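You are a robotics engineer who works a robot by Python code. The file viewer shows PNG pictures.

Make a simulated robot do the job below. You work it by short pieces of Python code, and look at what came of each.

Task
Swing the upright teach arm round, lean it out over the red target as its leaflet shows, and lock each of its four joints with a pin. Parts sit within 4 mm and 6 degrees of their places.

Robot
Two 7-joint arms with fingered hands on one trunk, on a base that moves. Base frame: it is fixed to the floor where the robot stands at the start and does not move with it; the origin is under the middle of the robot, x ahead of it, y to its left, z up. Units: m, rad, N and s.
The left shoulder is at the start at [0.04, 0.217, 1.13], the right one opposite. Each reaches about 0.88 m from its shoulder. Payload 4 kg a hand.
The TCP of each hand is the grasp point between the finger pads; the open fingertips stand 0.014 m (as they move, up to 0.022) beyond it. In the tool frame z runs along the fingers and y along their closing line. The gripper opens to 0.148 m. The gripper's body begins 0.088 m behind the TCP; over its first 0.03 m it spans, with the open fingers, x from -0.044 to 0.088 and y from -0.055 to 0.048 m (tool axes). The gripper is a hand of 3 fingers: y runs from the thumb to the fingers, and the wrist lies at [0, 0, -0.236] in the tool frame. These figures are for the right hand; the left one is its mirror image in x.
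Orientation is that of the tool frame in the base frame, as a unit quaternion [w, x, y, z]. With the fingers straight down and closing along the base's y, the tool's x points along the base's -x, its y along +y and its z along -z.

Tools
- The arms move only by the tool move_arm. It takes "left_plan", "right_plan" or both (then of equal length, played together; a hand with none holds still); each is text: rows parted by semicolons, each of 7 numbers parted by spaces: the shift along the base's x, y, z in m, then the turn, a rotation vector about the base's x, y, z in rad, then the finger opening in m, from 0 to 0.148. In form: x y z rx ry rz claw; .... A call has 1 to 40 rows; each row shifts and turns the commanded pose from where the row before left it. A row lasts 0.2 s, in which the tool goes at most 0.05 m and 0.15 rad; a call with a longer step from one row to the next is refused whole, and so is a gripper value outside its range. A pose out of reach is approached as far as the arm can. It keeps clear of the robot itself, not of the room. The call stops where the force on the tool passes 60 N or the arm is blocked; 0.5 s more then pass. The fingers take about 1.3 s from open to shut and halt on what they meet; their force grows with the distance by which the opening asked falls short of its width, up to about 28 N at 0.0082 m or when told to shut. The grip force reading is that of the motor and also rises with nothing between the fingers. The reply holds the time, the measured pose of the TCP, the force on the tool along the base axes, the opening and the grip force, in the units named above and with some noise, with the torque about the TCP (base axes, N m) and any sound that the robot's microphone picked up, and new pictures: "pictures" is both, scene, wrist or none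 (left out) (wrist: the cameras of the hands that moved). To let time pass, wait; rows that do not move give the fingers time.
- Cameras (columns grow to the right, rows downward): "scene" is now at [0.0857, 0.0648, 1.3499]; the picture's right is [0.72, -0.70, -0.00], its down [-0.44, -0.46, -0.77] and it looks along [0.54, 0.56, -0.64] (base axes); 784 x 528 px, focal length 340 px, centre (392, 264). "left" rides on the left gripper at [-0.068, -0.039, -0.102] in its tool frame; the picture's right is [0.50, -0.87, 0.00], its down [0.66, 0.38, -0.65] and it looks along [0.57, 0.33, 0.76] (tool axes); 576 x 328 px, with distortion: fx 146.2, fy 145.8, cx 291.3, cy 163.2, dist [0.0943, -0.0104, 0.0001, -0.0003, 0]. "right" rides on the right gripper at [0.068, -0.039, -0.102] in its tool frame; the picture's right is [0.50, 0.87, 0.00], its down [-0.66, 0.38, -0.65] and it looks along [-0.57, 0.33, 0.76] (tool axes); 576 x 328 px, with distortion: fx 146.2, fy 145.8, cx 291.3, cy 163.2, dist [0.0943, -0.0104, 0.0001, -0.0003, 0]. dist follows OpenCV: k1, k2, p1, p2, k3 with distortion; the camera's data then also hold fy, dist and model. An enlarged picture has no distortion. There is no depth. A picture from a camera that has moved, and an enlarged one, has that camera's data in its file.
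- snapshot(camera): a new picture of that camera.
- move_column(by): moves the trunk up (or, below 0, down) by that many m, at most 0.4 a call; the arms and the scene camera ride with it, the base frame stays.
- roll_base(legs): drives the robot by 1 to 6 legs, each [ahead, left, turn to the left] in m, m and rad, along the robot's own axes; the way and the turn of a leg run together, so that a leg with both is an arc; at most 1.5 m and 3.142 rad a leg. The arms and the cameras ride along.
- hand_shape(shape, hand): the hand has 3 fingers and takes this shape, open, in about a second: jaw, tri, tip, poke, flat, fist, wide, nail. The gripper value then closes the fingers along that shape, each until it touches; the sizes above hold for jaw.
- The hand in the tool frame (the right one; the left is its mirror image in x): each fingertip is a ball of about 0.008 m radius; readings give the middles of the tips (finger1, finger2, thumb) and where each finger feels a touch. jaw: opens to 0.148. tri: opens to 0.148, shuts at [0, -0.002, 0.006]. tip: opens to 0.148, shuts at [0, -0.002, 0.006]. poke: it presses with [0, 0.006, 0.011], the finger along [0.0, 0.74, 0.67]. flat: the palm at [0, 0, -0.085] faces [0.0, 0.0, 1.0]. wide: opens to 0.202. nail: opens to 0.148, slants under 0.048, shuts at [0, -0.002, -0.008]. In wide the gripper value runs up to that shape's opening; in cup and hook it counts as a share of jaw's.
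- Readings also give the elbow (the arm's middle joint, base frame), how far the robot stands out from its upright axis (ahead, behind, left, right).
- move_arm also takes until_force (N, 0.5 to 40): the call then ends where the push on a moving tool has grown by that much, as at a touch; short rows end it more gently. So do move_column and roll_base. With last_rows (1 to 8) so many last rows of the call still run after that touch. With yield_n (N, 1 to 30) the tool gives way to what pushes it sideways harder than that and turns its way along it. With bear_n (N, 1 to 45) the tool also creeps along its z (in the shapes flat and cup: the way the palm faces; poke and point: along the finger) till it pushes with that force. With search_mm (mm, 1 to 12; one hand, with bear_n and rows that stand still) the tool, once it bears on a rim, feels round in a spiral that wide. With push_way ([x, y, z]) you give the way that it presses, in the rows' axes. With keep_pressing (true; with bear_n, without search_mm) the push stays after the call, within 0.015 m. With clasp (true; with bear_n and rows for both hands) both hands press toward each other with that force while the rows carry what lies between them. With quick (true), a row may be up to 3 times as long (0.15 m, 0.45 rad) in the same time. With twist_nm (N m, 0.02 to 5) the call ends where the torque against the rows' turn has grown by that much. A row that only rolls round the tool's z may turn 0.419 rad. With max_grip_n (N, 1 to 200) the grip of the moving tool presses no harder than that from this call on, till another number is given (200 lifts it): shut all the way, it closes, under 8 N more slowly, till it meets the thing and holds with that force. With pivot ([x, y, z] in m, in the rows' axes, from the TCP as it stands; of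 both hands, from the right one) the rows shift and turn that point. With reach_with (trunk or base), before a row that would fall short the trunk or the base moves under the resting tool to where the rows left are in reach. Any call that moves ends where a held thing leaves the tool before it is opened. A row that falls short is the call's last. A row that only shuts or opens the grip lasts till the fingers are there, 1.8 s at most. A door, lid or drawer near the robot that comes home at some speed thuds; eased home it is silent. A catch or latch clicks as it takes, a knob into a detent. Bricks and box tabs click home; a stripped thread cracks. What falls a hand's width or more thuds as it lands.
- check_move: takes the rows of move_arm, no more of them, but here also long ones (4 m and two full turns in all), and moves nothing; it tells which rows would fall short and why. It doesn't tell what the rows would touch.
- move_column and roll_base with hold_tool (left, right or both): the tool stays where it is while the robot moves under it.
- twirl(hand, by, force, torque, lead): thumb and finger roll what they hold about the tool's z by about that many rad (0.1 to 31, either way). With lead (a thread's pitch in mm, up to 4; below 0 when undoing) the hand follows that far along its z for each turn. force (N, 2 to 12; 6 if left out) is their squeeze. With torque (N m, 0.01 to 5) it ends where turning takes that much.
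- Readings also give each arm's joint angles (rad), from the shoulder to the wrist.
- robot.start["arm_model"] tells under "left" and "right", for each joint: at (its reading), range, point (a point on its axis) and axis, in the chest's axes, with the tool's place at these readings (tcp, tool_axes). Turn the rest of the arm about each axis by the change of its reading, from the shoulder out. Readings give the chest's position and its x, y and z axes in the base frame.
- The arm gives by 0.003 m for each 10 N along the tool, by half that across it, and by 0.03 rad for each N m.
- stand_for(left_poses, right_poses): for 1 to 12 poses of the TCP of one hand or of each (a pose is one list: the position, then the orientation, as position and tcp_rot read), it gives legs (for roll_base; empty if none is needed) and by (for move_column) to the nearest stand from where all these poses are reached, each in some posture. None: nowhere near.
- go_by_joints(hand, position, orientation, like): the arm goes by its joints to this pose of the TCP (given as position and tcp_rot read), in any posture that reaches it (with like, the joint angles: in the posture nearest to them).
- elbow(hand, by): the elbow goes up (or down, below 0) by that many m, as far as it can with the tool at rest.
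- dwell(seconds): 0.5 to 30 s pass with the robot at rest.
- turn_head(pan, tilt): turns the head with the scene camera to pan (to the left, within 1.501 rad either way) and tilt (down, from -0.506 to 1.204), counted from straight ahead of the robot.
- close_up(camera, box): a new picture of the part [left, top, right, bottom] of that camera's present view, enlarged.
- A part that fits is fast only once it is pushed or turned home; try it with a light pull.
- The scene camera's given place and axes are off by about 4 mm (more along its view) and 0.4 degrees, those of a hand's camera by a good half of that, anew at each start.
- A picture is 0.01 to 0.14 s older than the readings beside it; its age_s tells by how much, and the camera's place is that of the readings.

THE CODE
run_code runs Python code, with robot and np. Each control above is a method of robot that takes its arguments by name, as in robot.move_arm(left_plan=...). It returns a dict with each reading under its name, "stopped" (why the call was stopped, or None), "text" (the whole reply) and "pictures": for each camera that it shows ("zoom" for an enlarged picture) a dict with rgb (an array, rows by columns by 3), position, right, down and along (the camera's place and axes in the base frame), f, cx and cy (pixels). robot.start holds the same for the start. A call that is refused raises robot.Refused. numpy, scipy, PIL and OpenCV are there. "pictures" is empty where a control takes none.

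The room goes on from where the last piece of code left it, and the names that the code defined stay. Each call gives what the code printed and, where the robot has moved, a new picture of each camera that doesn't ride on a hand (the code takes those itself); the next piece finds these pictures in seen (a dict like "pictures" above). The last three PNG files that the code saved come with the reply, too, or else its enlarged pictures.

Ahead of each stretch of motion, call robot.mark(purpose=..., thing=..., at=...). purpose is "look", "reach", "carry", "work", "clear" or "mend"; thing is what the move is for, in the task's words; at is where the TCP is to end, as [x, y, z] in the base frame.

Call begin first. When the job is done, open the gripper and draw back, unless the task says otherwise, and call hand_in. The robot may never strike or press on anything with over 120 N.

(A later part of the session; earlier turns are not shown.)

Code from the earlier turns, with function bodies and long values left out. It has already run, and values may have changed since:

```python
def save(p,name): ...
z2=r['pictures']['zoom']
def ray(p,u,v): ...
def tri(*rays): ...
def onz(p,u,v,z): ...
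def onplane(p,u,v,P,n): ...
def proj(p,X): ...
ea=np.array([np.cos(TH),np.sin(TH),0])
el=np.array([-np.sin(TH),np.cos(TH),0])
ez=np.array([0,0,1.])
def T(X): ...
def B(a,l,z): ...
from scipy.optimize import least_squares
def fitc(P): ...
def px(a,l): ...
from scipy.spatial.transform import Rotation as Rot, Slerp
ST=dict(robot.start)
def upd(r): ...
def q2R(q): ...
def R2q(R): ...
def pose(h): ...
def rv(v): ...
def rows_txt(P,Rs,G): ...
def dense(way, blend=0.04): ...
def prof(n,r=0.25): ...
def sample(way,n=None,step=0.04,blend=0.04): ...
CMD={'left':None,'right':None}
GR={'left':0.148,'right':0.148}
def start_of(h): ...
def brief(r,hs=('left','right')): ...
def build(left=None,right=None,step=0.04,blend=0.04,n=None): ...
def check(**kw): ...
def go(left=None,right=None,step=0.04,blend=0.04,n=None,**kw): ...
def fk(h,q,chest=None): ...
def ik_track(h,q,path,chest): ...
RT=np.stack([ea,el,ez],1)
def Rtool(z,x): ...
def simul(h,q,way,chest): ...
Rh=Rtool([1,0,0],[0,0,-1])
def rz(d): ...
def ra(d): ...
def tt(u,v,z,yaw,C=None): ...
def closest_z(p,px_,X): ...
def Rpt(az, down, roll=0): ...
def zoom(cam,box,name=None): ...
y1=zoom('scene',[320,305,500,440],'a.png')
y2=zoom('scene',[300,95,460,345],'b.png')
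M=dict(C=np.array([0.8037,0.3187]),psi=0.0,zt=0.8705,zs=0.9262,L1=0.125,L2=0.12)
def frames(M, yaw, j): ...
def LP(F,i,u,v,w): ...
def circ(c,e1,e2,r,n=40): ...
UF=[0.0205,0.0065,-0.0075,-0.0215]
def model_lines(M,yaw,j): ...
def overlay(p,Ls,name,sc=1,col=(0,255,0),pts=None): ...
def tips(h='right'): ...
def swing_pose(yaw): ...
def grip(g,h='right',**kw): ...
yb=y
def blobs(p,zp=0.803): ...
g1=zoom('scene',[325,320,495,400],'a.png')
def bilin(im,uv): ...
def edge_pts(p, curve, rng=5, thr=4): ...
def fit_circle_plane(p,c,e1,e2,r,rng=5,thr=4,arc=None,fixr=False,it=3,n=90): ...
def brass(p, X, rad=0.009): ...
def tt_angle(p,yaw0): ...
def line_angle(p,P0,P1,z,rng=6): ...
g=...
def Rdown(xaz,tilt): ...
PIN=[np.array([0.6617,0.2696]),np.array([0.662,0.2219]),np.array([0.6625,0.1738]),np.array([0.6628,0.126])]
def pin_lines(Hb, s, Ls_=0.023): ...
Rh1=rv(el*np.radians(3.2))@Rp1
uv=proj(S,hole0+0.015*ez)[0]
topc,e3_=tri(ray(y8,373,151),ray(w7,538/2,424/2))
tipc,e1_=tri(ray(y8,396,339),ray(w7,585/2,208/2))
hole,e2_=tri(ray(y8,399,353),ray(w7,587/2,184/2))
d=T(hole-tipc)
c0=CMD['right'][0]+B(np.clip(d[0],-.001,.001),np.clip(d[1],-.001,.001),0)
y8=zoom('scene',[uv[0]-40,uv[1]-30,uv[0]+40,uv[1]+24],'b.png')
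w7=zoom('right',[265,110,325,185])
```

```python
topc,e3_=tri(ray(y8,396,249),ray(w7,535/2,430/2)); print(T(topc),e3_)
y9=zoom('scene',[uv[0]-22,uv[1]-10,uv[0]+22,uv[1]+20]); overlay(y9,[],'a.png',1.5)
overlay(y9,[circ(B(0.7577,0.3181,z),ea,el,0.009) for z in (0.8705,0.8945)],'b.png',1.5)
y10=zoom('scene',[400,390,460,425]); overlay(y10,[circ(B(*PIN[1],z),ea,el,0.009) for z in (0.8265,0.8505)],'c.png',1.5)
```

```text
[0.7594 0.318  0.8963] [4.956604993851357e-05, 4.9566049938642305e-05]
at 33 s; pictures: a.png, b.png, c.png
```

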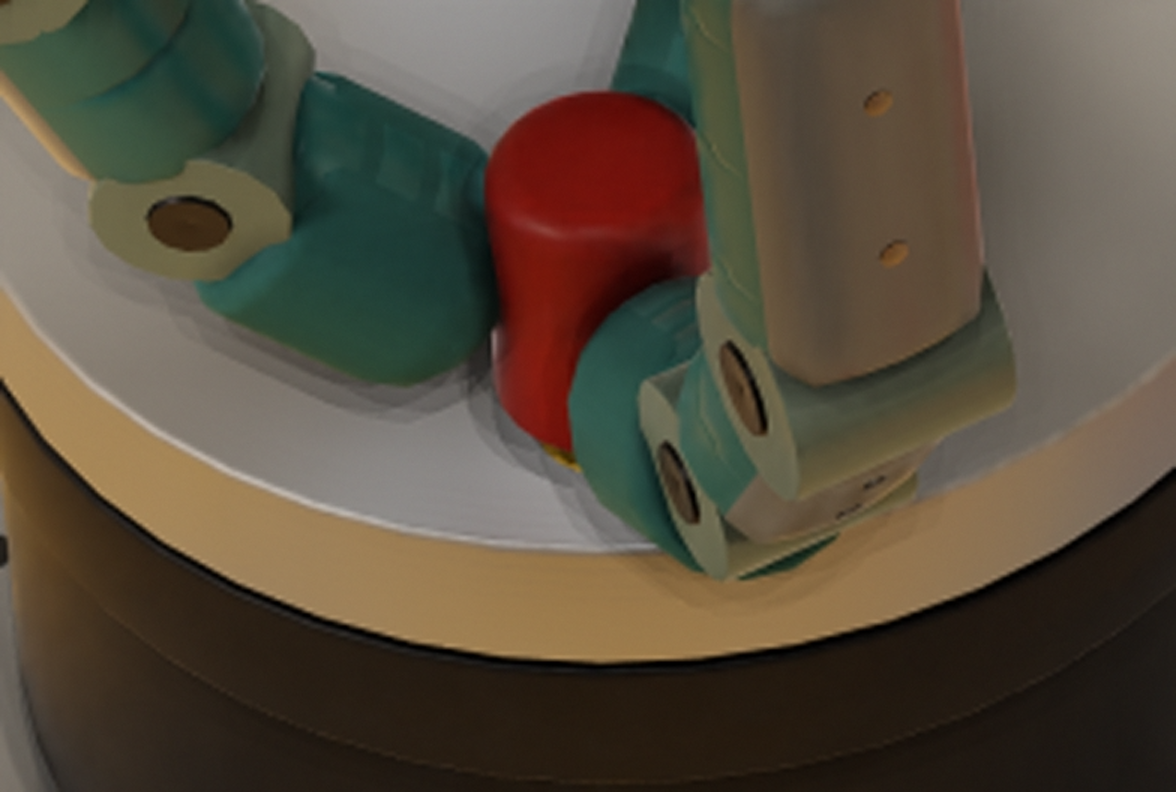

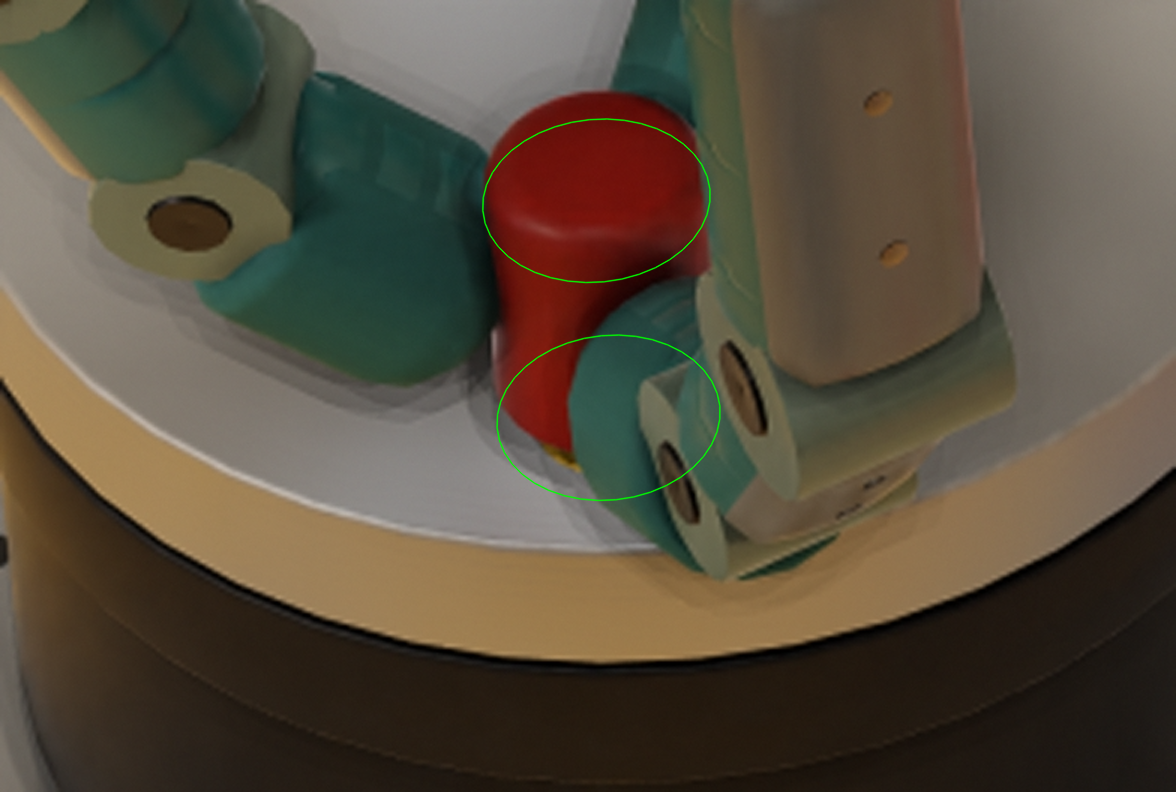

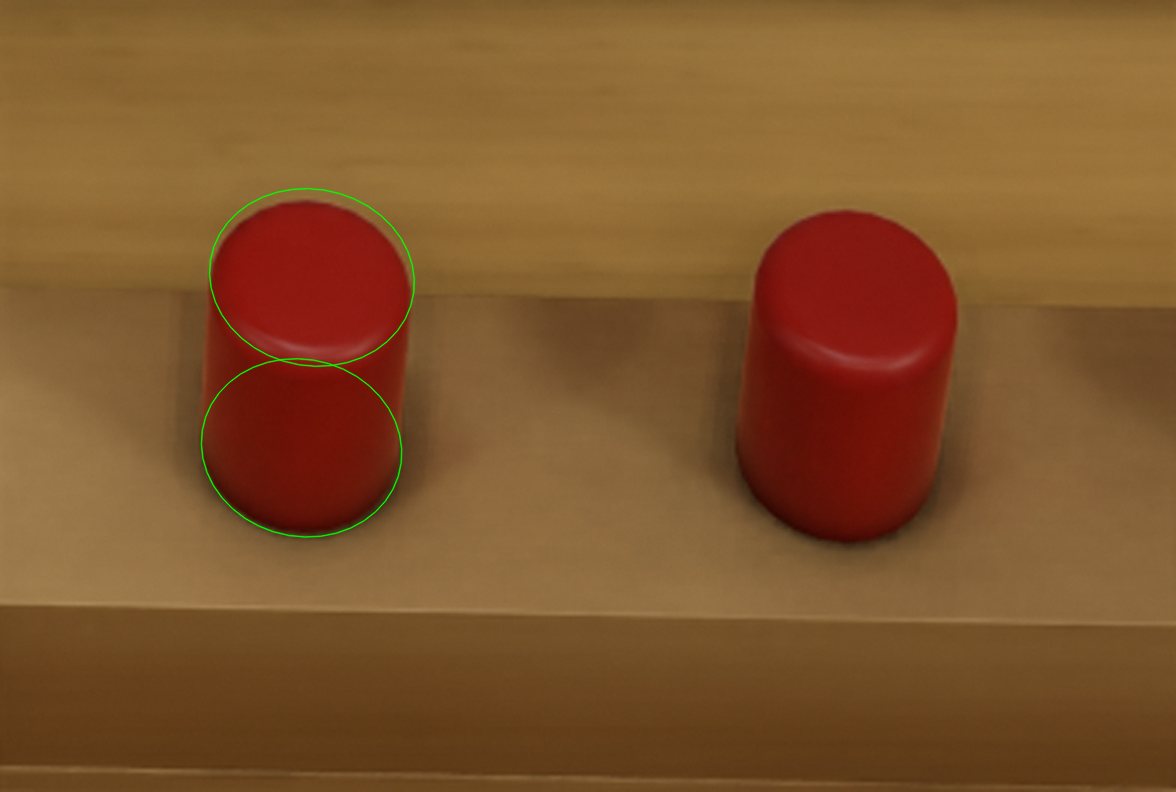

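```python
r=go(right=[(CMD['right'][0]-0.008*ez if CMD['right'] else pose('right')[0]-0.008*ez,Rh1,0.0)],n=6,blend=0,until_force=14,max_grip_n=28)
print(ST['right_fingertips'])
y9=zoom('scene',[uv[0]-22,uv[1]-10,uv[0]+22,uv[1]+20])
overlay(y9,[circ(B(0.7577,0.3181,z),ea,el,0.009) for z in (0.8705,0.8945)],'b.png',1.5)
w7=zoom('right',[265,110,325,185]); overlay(w7,[],'a.png',2)
```

```text
t 35.2 stopped: None
right T [0.7579 0.317  0.8885] z [ 0.1576 -0.0012 -0.9875] x [-0.4889 -0.869  -0.077 ] F [-2.4  0.5 16.9] M [ 0.08 -0.01  0.03] open 0.0149 grip 27.5
   q [1.607, 0.0, -1.66, 1.145, 2.026, -1.735, -0.911] elbow [0.5781 0.0709 1.1384]
  | right_touch: [[0.0059, 0.0045, 0.005], [-0.0098, 0.0055, 0.0053], [-0.0018, -0.0082, 0.0036]]
  | right joints allow a turn about the tool's z of: [4.363, -2.094]
  | heard: snap
[[0.0098, 0.0069, 0.0047], [-0.0148, 0.007, 0.0046], [0.0007, -0.0131, 0.0044]]
at 35 s; pictures: scene, b.png, a.png
```

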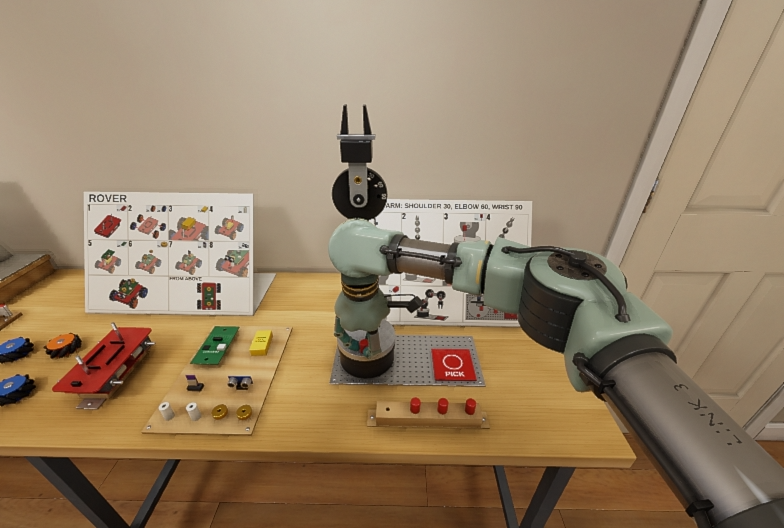

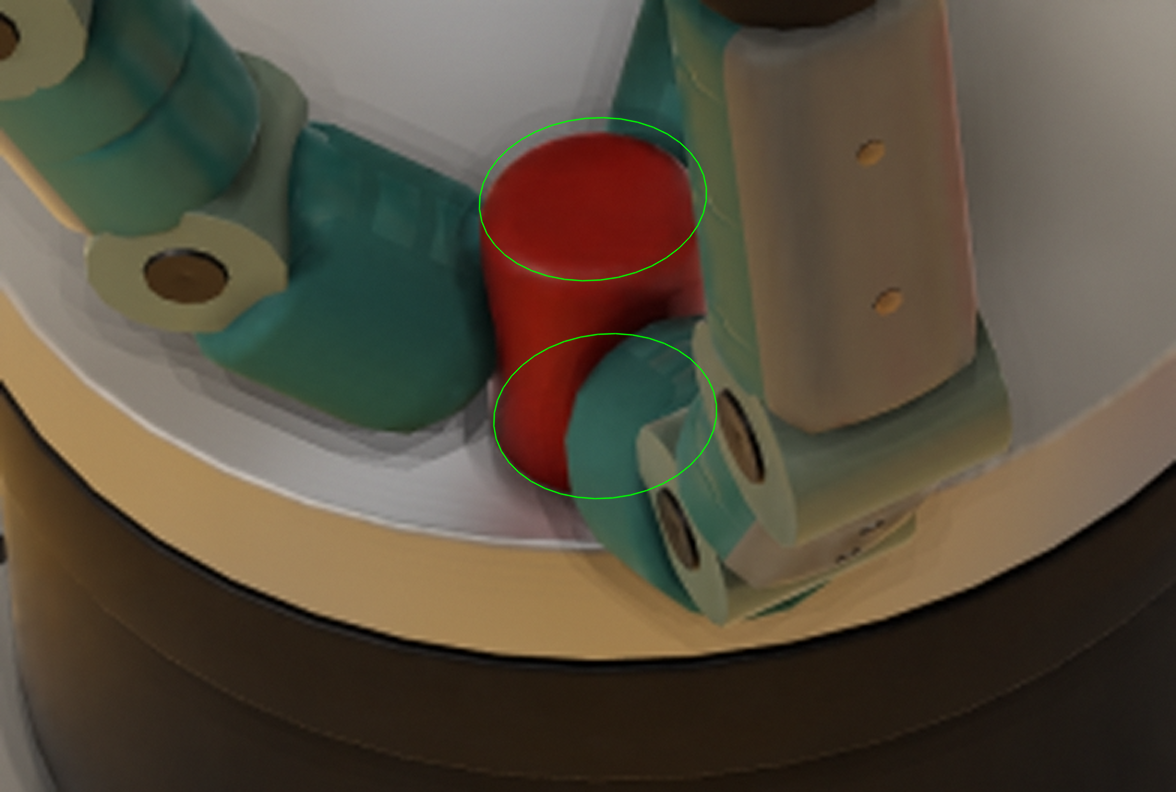

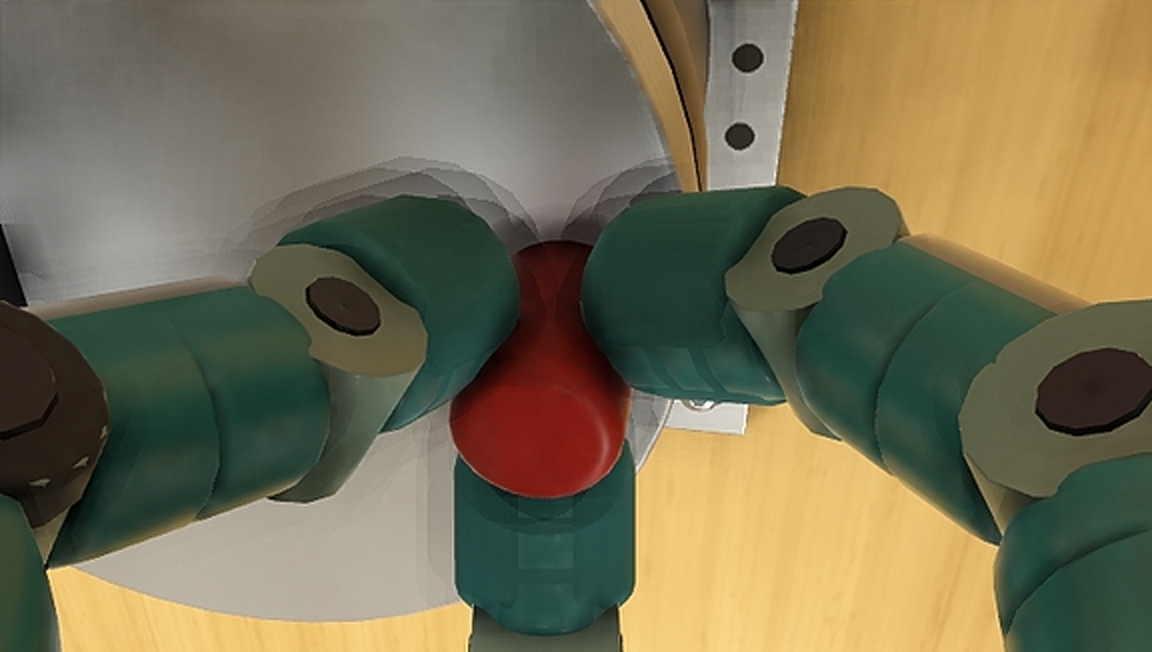

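```python
def rel(d,n=2,g=None,h='right',**kw):
    g=GR[h] if g is None else g; d=np.array(d,float)/n
    r=upd(robot.move_arm(**{h+'_plan':'; '.join(['%.6f %.6f %.6f 0 0 0 %.4f'%(*d,g)]*n)},**kw)); GR[h]=g; CMD[h]=None; brief(r,(h,)); return r
print(CMD['right'] and T(CMD['right'][0]))
r=rel(0.006*ez,n=3)
```

```text
[0.7571 0.3176 0.8853]
t 36.5 stopped: None
right T [0.7578 0.3171 0.8889] z [ 0.152  -0.0032 -0.9884] x [-0.4919 -0.8676 -0.0728] F [-1.8  0.6  7. ] M [ 0.05 -0.   -0.03] open 0.0149 grip 27.9
   q [1.609, 0.0, -1.66, 1.147, 2.032, -1.74, -0.908] elbow [0.5779 0.0688 1.1381]
  | right_touch: [[0.0056, 0.005, 0.0046], [-0.0092, 0.0051, 0.0049], [-0.0008, -0.0073, 0.0036]]
  | right joints allow a turn about the tool's z of: [4.363, -2.269]
at 37 s; pictures: scene
```

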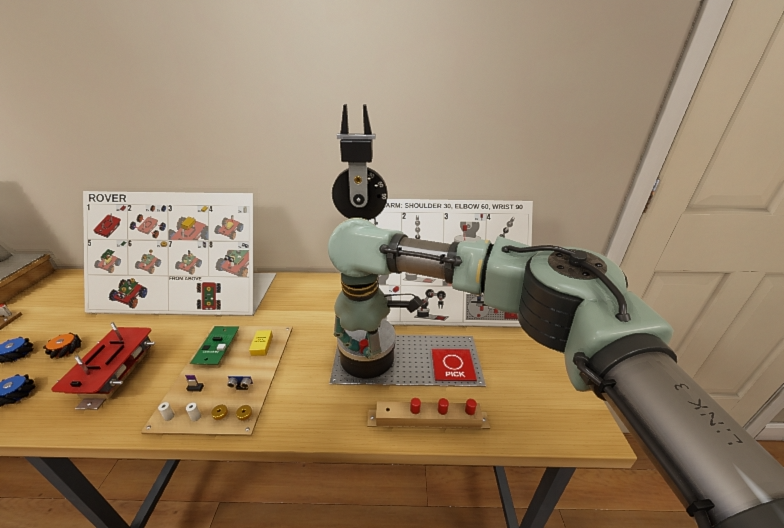

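```python
r=rel(0.0068*ez,n=3)
y9=zoom('scene',[uv[0]-22,uv[1]-10,uv[0]+22,uv[1]+20])
overlay(y9,[circ(B(0.7577,0.3181,z),ea,el,0.009) for z in (0.8705,0.8945)],'b.png',1)
```

```text
t 37.8 stopped: None
right T [0.7573 0.318  0.8889] z [ 0.1488 -0.006  -0.9889] x [-0.4886 -0.8699 -0.0682] F [-2.   1.1 -8.1] M [-0.01  0.05 -0.01] open 0.0148 grip 28.1
   q [1.614, 0.0, -1.66, 1.148, 2.04, -1.745, -0.904] elbow [0.5809 0.0744 1.1383]
  | right_touch: [[0.007, 0.0061, 0.0066], [-0.0092, 0.0056, 0.0054], [-0.0009, -0.0079, 0.0045]]
  | right joints allow a turn about the tool's z of: [4.363, -2.269]
at 38 s; pictures: scene, b.png
```

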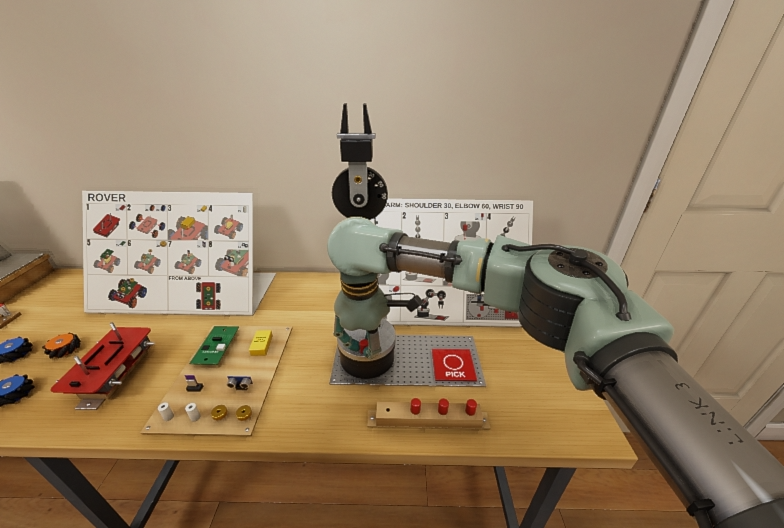

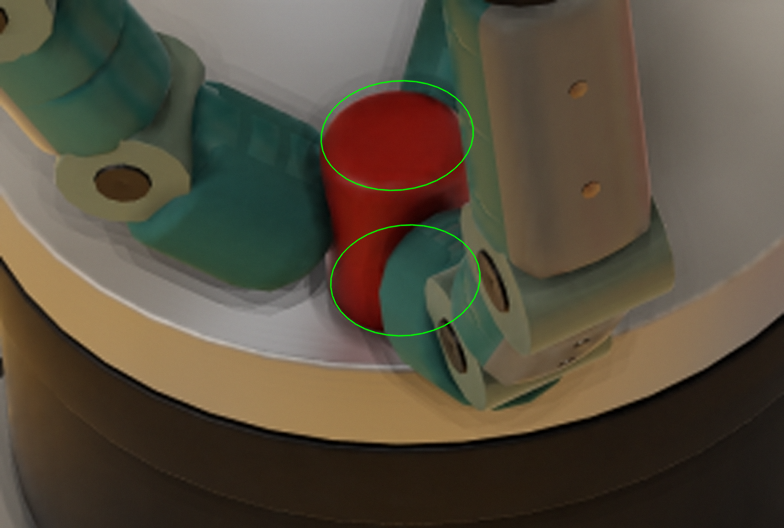

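```python
robot.mark(purpose='clear',thing='pin',at=[float(x) for x in pose('right')[0]+0.035*ez])
r=rel(-0.0025*ez,n=1,g=0.0) if False else None
r=upd(robot.move_arm(right_plan='0 0 -0.0025 0 0 0 0.036; 0 0 0 0 0 0 0.036')); GR['right']=0.036; CMD['right']=None; brief(r,('right',))
def mixR(Ra,Rb,t): return rv(Rot.from_matrix(Rb@Ra.T).as_rotvec()*t)@Ra
pc,Rc=pose('right')
F=frames(M,0.3,[0,0,0]); Ec=LP(F,1,0.0125,0,M['L1']); print(T(Ec))
pk=Ec-0.006*ea
way=[(pc+B(-0.003,0,0.035),Rc,0.036),(B(0.725,0.318,0.995),mixR(Rc,Rh,0.55),0.055),(pk-0.05*ea,Rh,0.112)]
c=check(right=way+[(pk,Rh,.11)])
if 'every row is in reach' in c['text'] and ST['right_opening']>0.03:
    robot.mark(purpose='reach',thing='teach arm',at=[float(x) for x in pk])
    r=go(right=way,step=0.04)
    print(ST['right_fingertips'])
    R3=robot.snapshot(camera='right')['pictures']['right']
    w8=zoom('right',[150,0,430,250]); overlay(w8,model_lines(M,0.3,[0,0,0]),'a.png',2,pts=tips())
    y11=zoom('scene',[300,95,460,345]); overlay(y11,model_lines(M,0.3,[0,0,0]),'b.png',1.5,pts=tips())
```

```text
t 38.9 stopped: None
right T [0.757  0.3183 0.8907] z [ 0.1514 -0.0072 -0.9884] x [-0.4873 -0.8706 -0.0683] F [-0.3  0.  -0.4] M [0.04 0.01 0.  ] open 0.0355 grip 0.0
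   q [1.616, -0.002, -1.66, 1.15, 2.039, -1.745, -0.902] elbow [0.5821 0.071  1.143 ]
  | right joints allow a turn about the tool's z of: [4.363, -2.269]
[0.816  0.3193 1.0512]
every row is in reach
right fingertips at the last pose, as now bent (base frame): [[0.608, 0.637, 1.028], [0.607, 0.637, 1.072], [0.624, 0.602, 1.05]]
t 43.6 stopped: None
right T [0.7603 0.3182 1.0509] z [ 1.     -0.0024 -0.0024] x [-0.0024  0.0092 -1.    ] F [-0.5  0.1  0.8] M [-0.01 -0.    0.04] open 0.1111 grip 0.2
   q [1.541, 0.061, -1.789, 1.932, 0.902, -2.447, 1.159] elbow [0.579  0.0483 1.1104]
  | right joints allow a turn about the tool's z of: [3.316, -3.142]
[[0.0562, 0.0318, 0.0063], [-0.0542, 0.0318, 0.0061], [-0.0001, -0.064, 0.0059]]
at 44 s; pictures: scene, a.png, b.png
```

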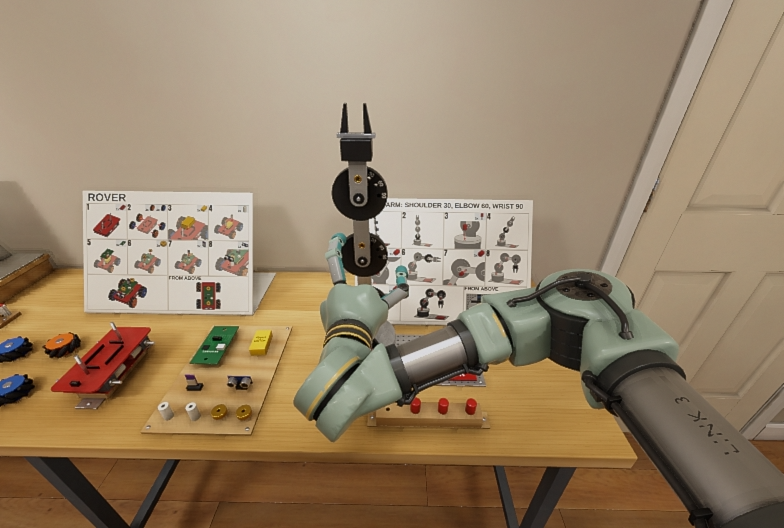

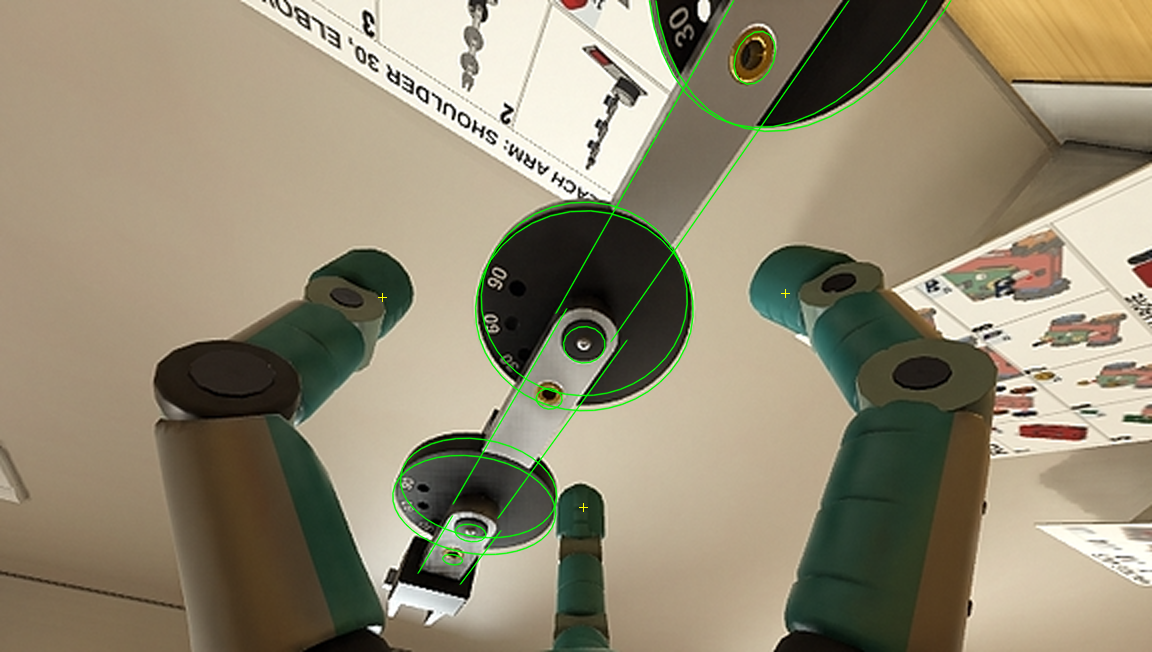

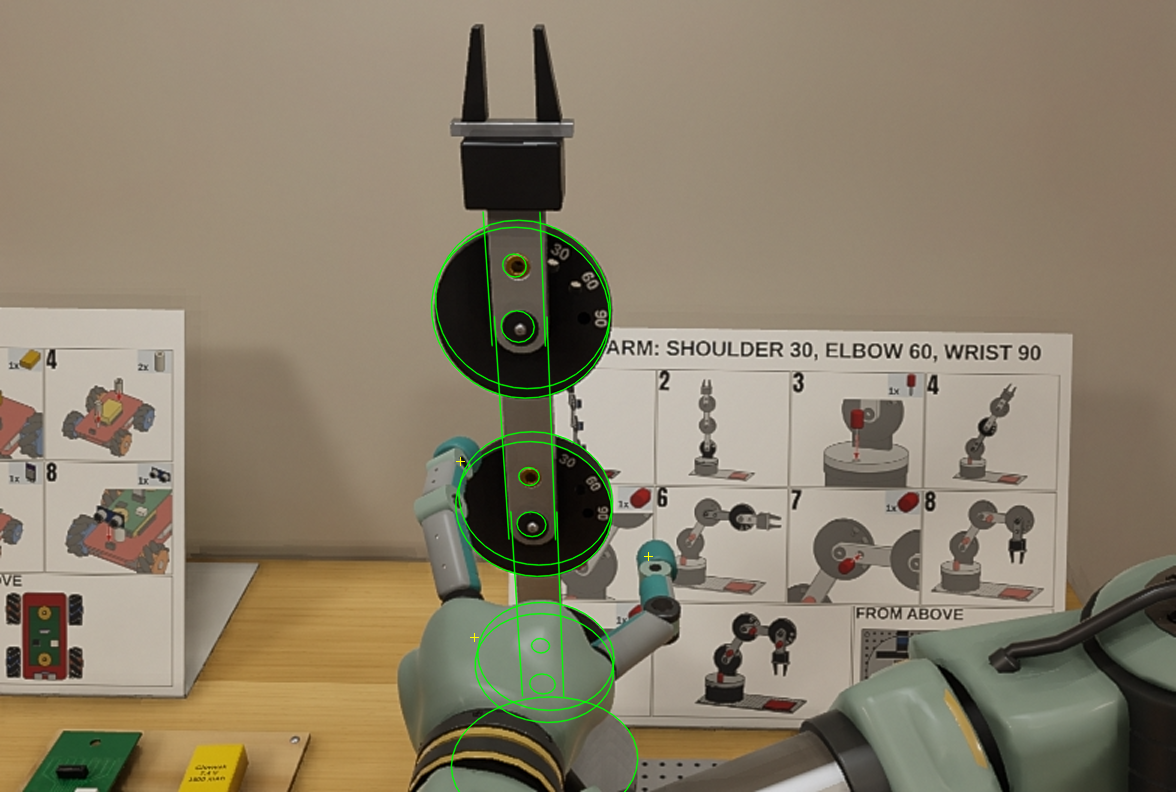

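```python
r=go(right=[(pk,Rh,0.108)],step=0.018)
if np.linalg.norm(ST['right_wrist_force'])<3:
    r=grip(0.078,max_grip_n=18)
    w8=zoom('right',[150,0,430,250]); overlay(w8,model_lines(M,0.3,[0,0,0]),'a.png',2,pts=tips())
    y11=zoom('scene',[320,215,420,295]); overlay(y11,[],'b.png',1,pts=tips())
```

```text
t 45.1 stopped: None
right T [0.8094 0.3158 1.0509] z [ 1.      0.0004 -0.0024] x [-0.0024  0.0092 -1.    ] F [0.2 0.  0.1] M [ 0.03  0.01 -0.01] open 0.1075 grip 0.0
   q [1.649, 0.059, -1.895, 1.78, 0.799, -2.135, 1.08] elbow [0.5823 0.0468 1.1448]
  | right joints allow a turn about the tool's z of: [3.491, -4.538]
t 47.0 stopped: None
right T [0.8106 0.3193 1.0514] z [ 1.      0.0031 -0.0023] x [-0.0024  0.0092 -1.    ] F [2.1 5.9 0.2] M [ 0.02 -0.05 -0.05] open 0.0817 grip 12.1
   q [1.649, 0.058, -1.894, 1.778, 0.799, -2.135, 1.08] elbow [0.5806 0.0532 1.1456]
  | left_mean force: [0.04, -0.07, 0.05]
  | right_mean force: [-0.49, 2.46, 0.06]
  | right_touch: [[0.0405, 0.0214, 0.0059], [-0.0388, 0.0209, 0.0053], [-0.0008, -0.0418, 0.0065]]
  | right joints allow a turn about the tool's z of: [3.491, -4.538]
[[0.0439, 0.0242, 0.0078], [-0.0442, 0.0241, 0.0062], [0.0002, -0.0488, 0.0058]]
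at 47 s; pictures: scene, a.png, b.png
```

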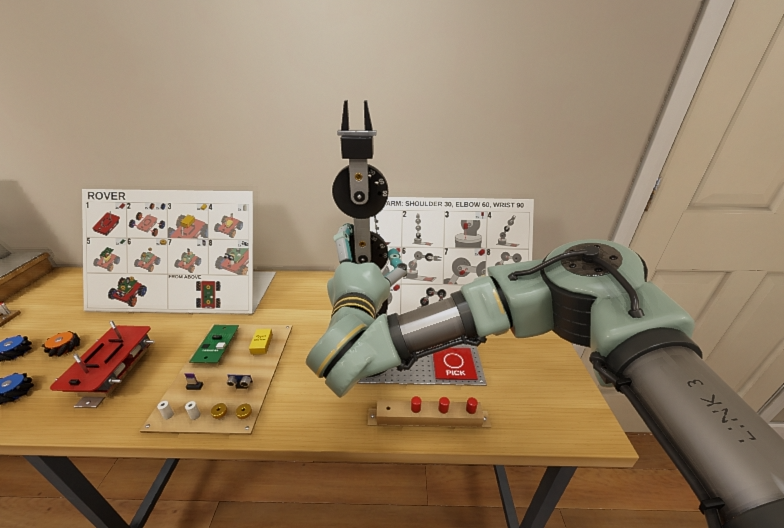

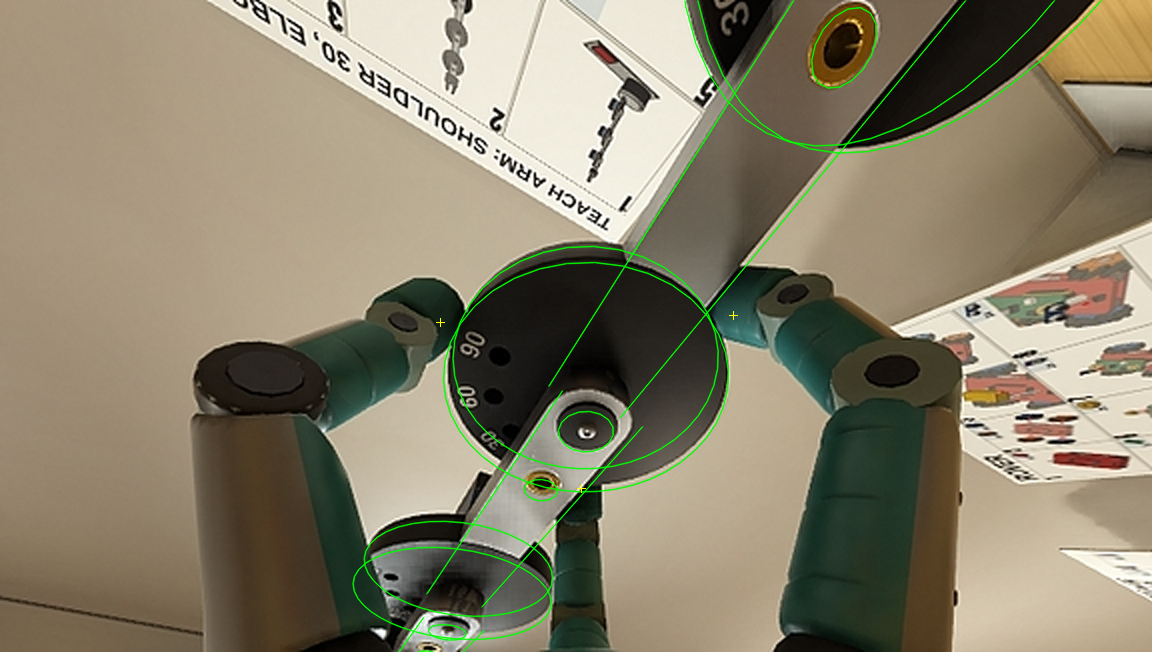

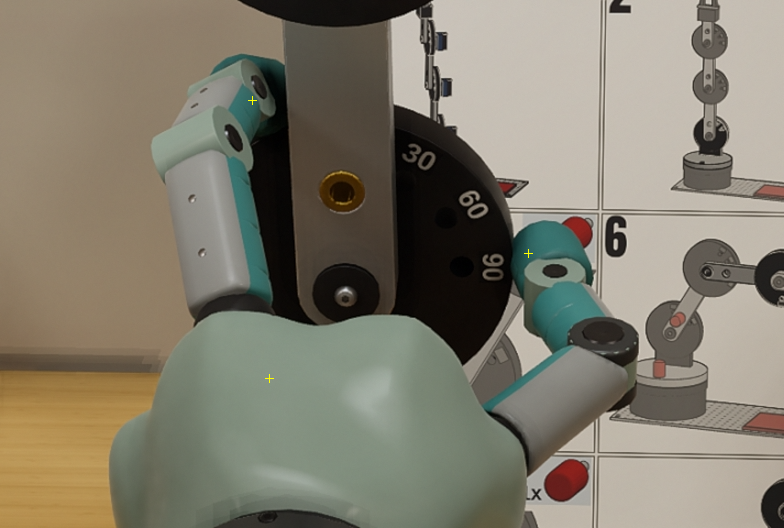

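```python
So=B(*M['C'],M['zs'])
def about(p,R,o,deg): Q=ra(deg); return o+Q@(p-o),Q@R
robot.mark(purpose='work',thing='teach arm',at=[float(x) for x in about(pk,Rh,So,30)[0]])
way=[(*about(pk,Rh,So,d),0.078) for d in range(2,29,2)]
r=go(right=way,n=13,blend=0,until_force=25)
print(ST['right_fingertips'])
w9=zoom('right',[150,0,430,250]); overlay(w9,model_lines(M,0.3,[28,0,0]),'a.png',2,pts=tips())
y12=zoom('scene',[330,110,530,345]); overlay(y12,model_lines(M,0.3,[28,0,0]),'b.png',1.5,pts=tips())
```

```text
t 50.3 stopped: None
right T [0.8117 0.2615 1.0364] z [ 1.      0.0065 -0.0029] x [-0.0056  0.4631 -0.8863] F [ 0.2  5.3 -0.6] M [-0.19  0.01  0.06] open 0.0814 grip 12.2
   q [1.524, 0.236, -1.801, 1.904, 0.621, -2.103, 1.421] elbow [ 0.5777 -0.0144  1.1017]
  | right_touch: [[0.0384, 0.0225, 0.0058], [-0.0396, 0.0223, 0.0059], [-0.0018, -0.0412, 0.0061]]
  | right joints allow a turn about the tool's z of: [3.142, -5.061]
[[0.0442, 0.0254, 0.0061], [-0.0434, 0.0236, 0.0063], [0.0006, -0.0475, 0.0063]]
at 50 s; pictures: scene, a.png, b.png
```

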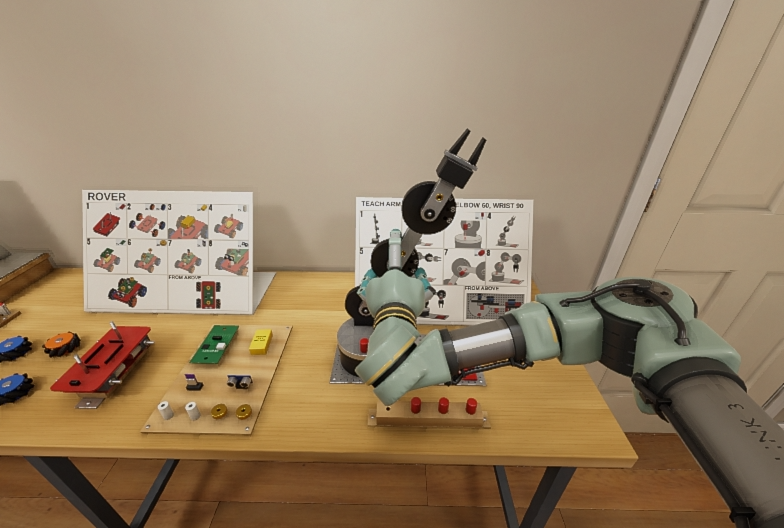

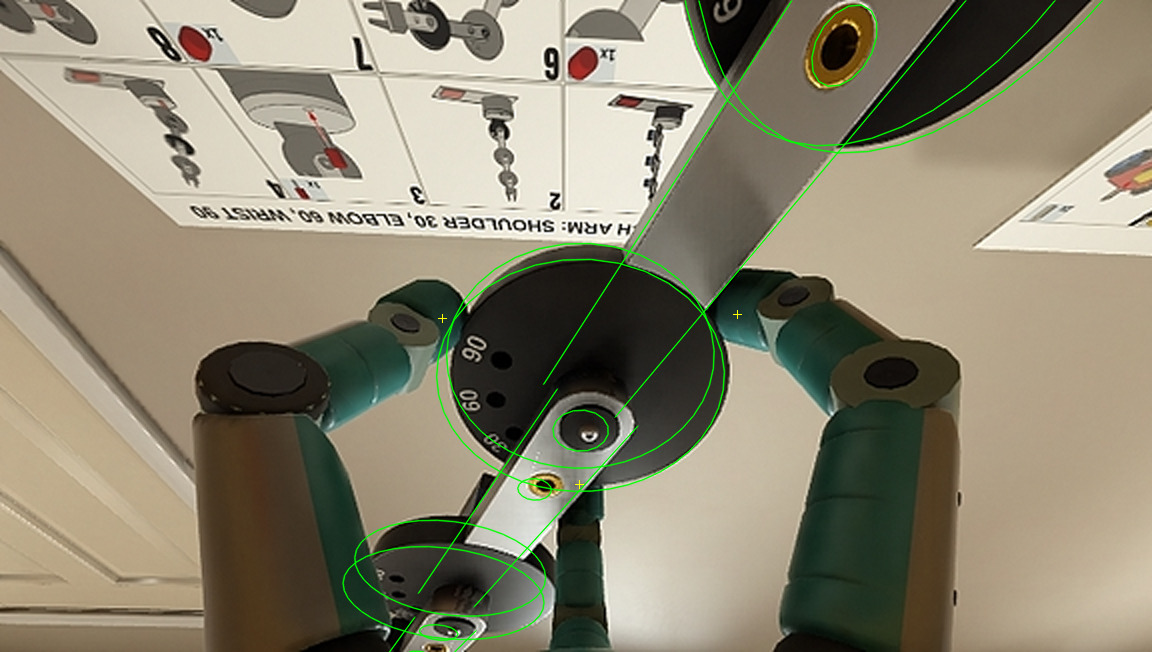

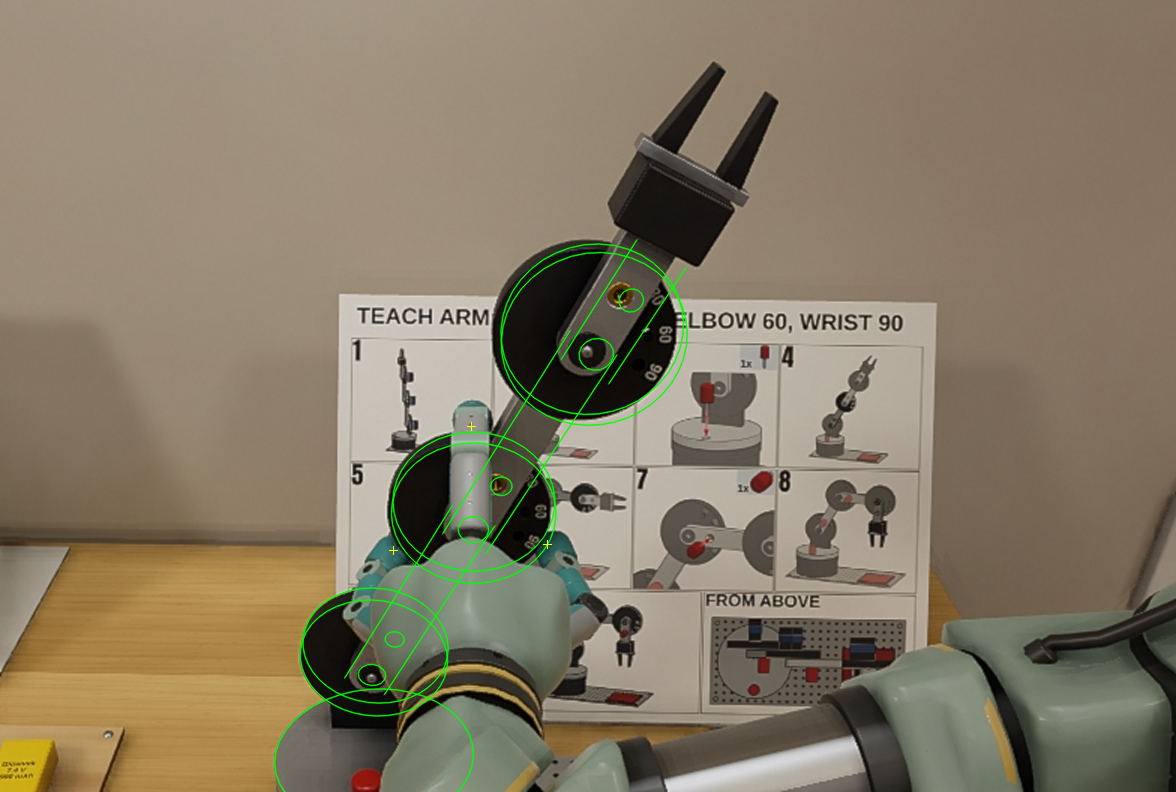

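```python
def corr(p,dr,dt=np.zeros(3)):
    Rc_=np.stack([p['right'],p['down'],p['along']],1); U,_,Vt=np.linalg.svd(Rc_); Rc_=U@Vt
    Rn=Rc_@rv(dr); q=dict(p); q['right'],q['down'],q['along']=Rn.T; q['position']=np.array(p['position'])+Rc_@np.array(dt); return q
def gridobs(p):
    b=blobs(p); ij=np.round((b[:,2:4]-[0.742,0.0883])/0.01273); ok=np.abs(b[:,2:4]-[0.742,0.0883]-ij*0.01273).max(1)<0.004
    return b[ok,:2],ij[ok]
GO=[(p,*gridobs(p)) for p in (g1,y1,g,z2)]
def res(x):
    out=[]
    for k,(p,uv_,ij) in enumerate(GO):
        q=corr(p,x[:3],x[3:6]+x[10+3*k:13+3*k]); c,s=np.cos(x[9]),np.sin(x[9])
        al=np.c_[x[6]+0.0127*(c*ij[:,0]-s*ij[:,1]),x[7]+0.0127*(s*ij[:,0]+c*ij[:,1]),np.full(len(ij),x[8])]
        out.append(((proj(q,al@RT.T)-uv_)/0.3).ravel())
    out+= [x[:3]/np.radians(.4),x[3:6]/0.003,x[10:]/0.0004]
    return np.concatenate(out)
s=least_squares(res,np.r_[np.zeros(6),0.742,0.088,0.803,0,np.zeros(12)],loss='soft_l1',x_scale=1e-3)
print(np.degrees(s.x[:3]),s.x[3:6]*1000,s.x[6:9],np.degrees(s.x[9]),s.x[10:]*1000,np.std(s.fun)*.3)
SC=(s.x[:3].copy(),s.x[3:6].copy()); PSI=np.degrees(s.x[9])
def sc(p): return corr(p,*SC)
def bush(p,F,i,rad=0.010):
    X=LP(F,i,UF[i],0,0.03); uv_,rb=brass(p,X,rad); h=onplane(p,*uv_,X,F[i][1][:,0])
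    h2,r2,e2,_=fit_circle_plane(p,h,F[i][1][:,1],F[i][1][:,2],0.0057,rng=3,fixr=True)
    return h,h2
for nm,p,yaw,j in [('start',y2,-60,0),('upright',y11,0,0)][:1]:
    F=frames(M,yaw+PSI,[j,0,0]); 
    for i in (1,2,3): print(nm,i,T(bush(sc(p),F,i)[0]))
F=frames(M,PSI,[0,0,0])
for i in (1,2,3): print('swung',i,[T(x) for x in bush(sc(yb),frames(M,-9.5,[0,0,0]),i)])
y13=zoom('scene',[405,150,485,240]); y14=zoom('scene',[340,235,450,335])
F=frames(M,PSI,[27,0,0]); print([T(x) for x in bush(sc(y13),F,3)],[T(x) for x in bush(sc(y14),F,2)])
save(y13,'a.png'); save(y14,'b.png')
```

```text
[-0.1304  0.0705 -0.409 ] [-1.9076  0.7117  0.0782] [0.741  0.0874 0.8029] 0.6602991955892001 [-0.0117 -0.0116  0.0436 -0.0267  0.0221 -0.0012 -0.0068 -0.0825  0.0023
  0.0166  0.0845 -0.0433] 0.2225440981914962
start 1 [0.8082 0.3144 0.9519]
start 2 [0.801  0.3264 1.0769]
start 3 [0.7941 0.3386 1.1978]
swung 1 [array([0.81  , 0.319 , 0.9526]), array([0.8088, 0.3117, 0.9559])]
swung 2 [array([0.7962, 0.3212, 1.0784]), array([0.7962, 0.3211, 1.0764])]
swung 3 [array([0.7825, 0.3237, 1.1987]), array([0.7825, 0.3237, 1.1982])]
[array([0.7834, 0.1968, 1.1698]), array([0.7834, 0.1967, 1.1693])] [array([0.7968, 0.249 , 1.0622]), array([0.7968, 0.2492, 1.0615])]
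at 50 s; pictures: a.png, b.png
```

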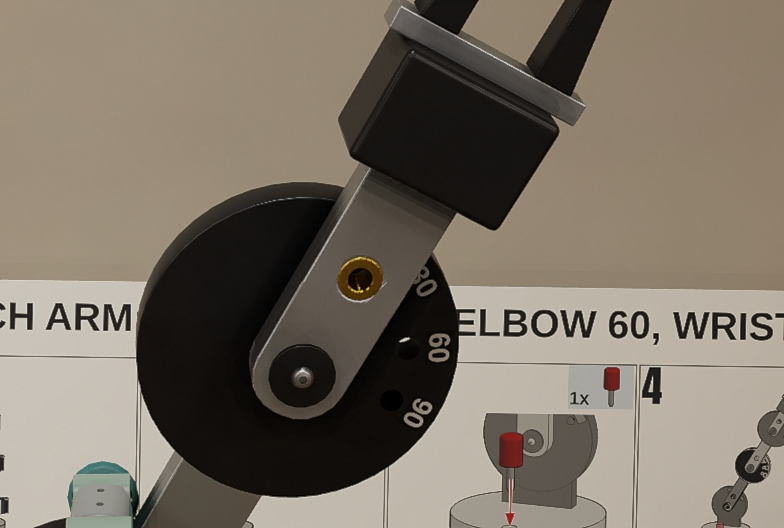

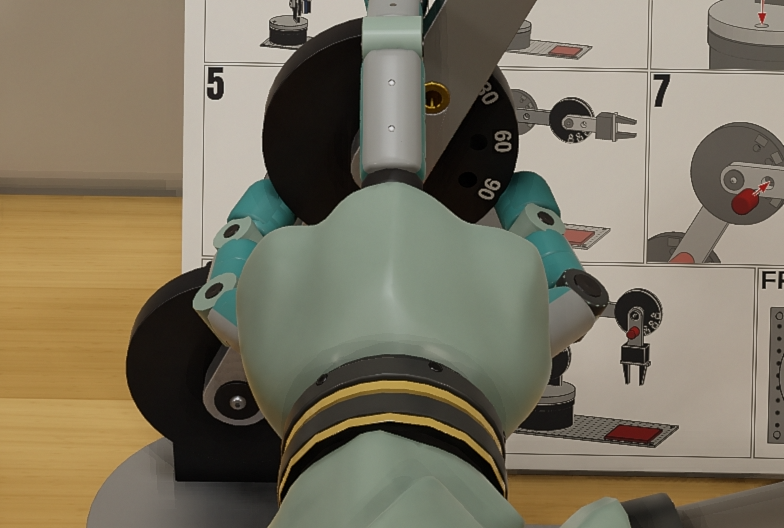

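```python
r=go(right=[(*about(pk,Rh,So,d),0.078) for d in (29.7,31.3)],n=4,blend=0,until_force=25)
def sh_angle(j):
    F=frames(M,PSI,[j,0,0]); S=robot.snapshot(camera='scene')['pictures']['scene']; u_=proj(S,LP(F,3,UF[3],0,0.02))[0]
    y=zoom('scene',[u_[0]-45,u_[1]-40,u_[0]+45,u_[1]+40],'a.png'); h=T(bush(sc(y),F,3)[0]); h2=T(bush(sc(y),F,3)[1])
    for x in (h,h2): print(x,np.degrees(np.arctan2(0.3199-x[1],x[2]-0.9235)).round(2),np.hypot(0.3199-x[1],x[2]-0.9235).round(4))
    return y
y13=sh_angle(30)
w10=zoom('right',[325,0,385,45],'b.png')
```

```text
t 51.8 stopped: None
right T [0.8108 0.2557 1.0317] z [ 1.      0.0092 -0.0037] x [-0.0079  0.5171 -0.8559] F [1.  3.9 0.6] M [-0.15  0.06  0.02] open 0.0814 grip 12.2
   q [1.501, 0.258, -1.789, 1.915, 0.586, -2.086, 1.456] elbow [ 0.5781 -0.0234  1.0952]
  | right_touch: [[0.0398, 0.0231, 0.0058], [-0.0396, 0.0218, 0.0066], [-0.0005, -0.0408, 0.0064]]
  | right joints allow a turn about the tool's z of: [2.967, -5.236]
[0.7836 0.1815 1.1616] 30.16 0.2754
[0.7836 0.1814 1.1611] 30.23 0.275
at 52 s; pictures: scene, a.png, b.png
```

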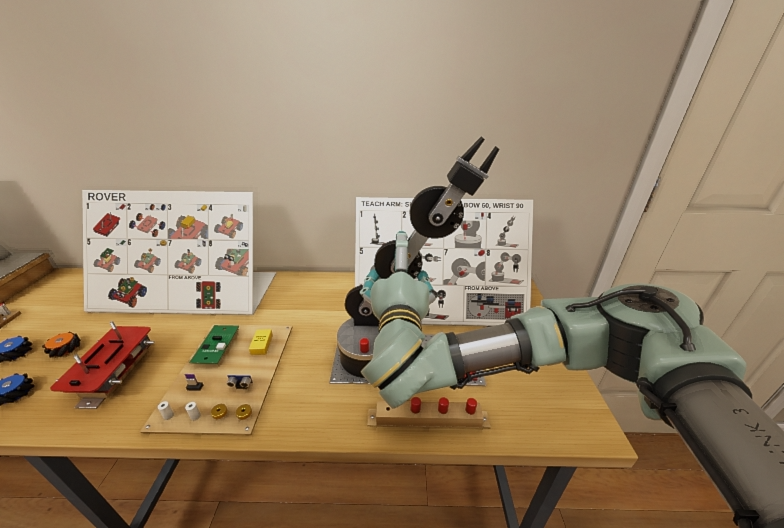

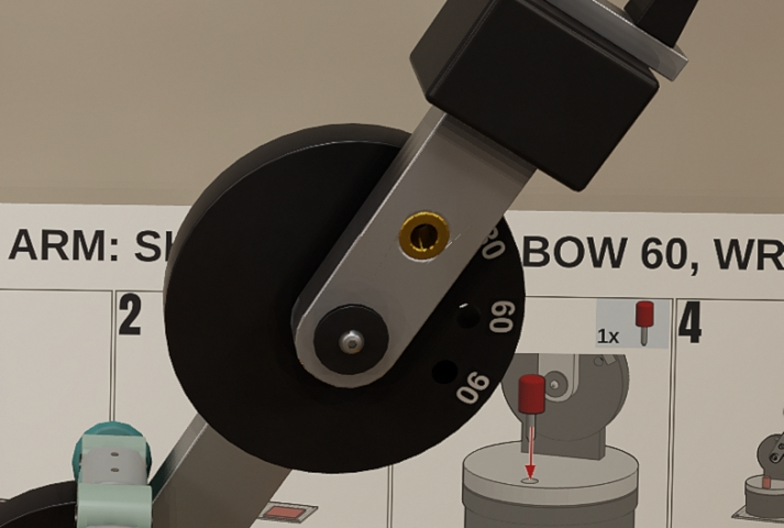

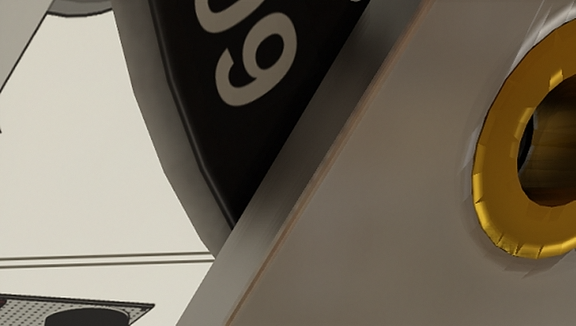

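```python
p_,R_=about(pk,Rh,So,30.3)
robot.mark(purpose='clear',thing='teach arm',at=[float(x) for x in p_-0.05*ea])
GR['right']=0.088
r=go(right=[(p_,R_,0.11)],n=3)
y13=sh_angle(30)
Rp2=Rdown(143,0); pp2=B(PIN[1][0]-0.0003,PIN[1][1],0.850)
way=[(p_-0.055*ea,R_,0.11),(B(0.695,0.232,0.975),mixR(R_,Rp2,0.6),0.06),(pp2+0.045*ez,Rp2,0.036)]
c=check(right=way+[(pp2,Rp2,0.036)])
if 'every row is in reach' in c['text'] and ST['right_opening']>0.1:
    robot.mark(purpose='reach',thing='pin',at=[float(x) for x in pp2])
    r=go(right=way,step=0.04)
    y13=sh_angle(30)
    w2=zoom('right',[200,70,380,200]); overlay(w2,[circ(B(*P_,0.8505),ea,el,0.009) for P_ in PIN],'b.png',2,pts=tips())
```

```text
t 53.1 stopped: None
right T [0.8126 0.2542 1.0323] z [1.     0.0009 0.0008] x [ 0.0002  0.5078 -0.8615] F [-0.2  0.5 -0.2] M [ 0.01 -0.    0.01] open 0.1078 grip 0.0
   q [1.501, 0.253, -1.787, 1.909, 0.59, -2.094, 1.447] elbow [ 0.5748 -0.0197  1.0944]
  | right joints allow a turn about the tool's z of: [3.142, -5.236]
[0.7836 0.1813 1.1616] 30.2 0.2754
[0.7836 0.1813 1.161 ] 30.27 0.275
every row is in reach
right fingertips at the last pose, as now bent (base frame): [[0.466, 0.517, 0.843], [0.574, 0.491, 0.843], [0.499, 0.412, 0.843]]
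t 57.7 stopped: None
right T [0.6622 0.2177 0.8941] z [ 0.  0. -1.] x [-0.7944  0.6074  0.    ] F [-0.1 -0.5  0.5] M [ 0.02 -0.01 -0.01] open 0.0361 grip 0.1
   q [1.398, 0.311, -1.297, 1.686, 2.243, -2.265, 1.257] elbow [ 0.5702 -0.0418  1.0735]
  | right joints allow a turn about the tool's z of: [2.618, -4.538]
[0.7836 0.1813 1.1615] 30.22 0.2754
[0.7836 0.1812 1.161 ] 30.28 0.275
at 58 s; pictures: scene, a.png, b.png
```

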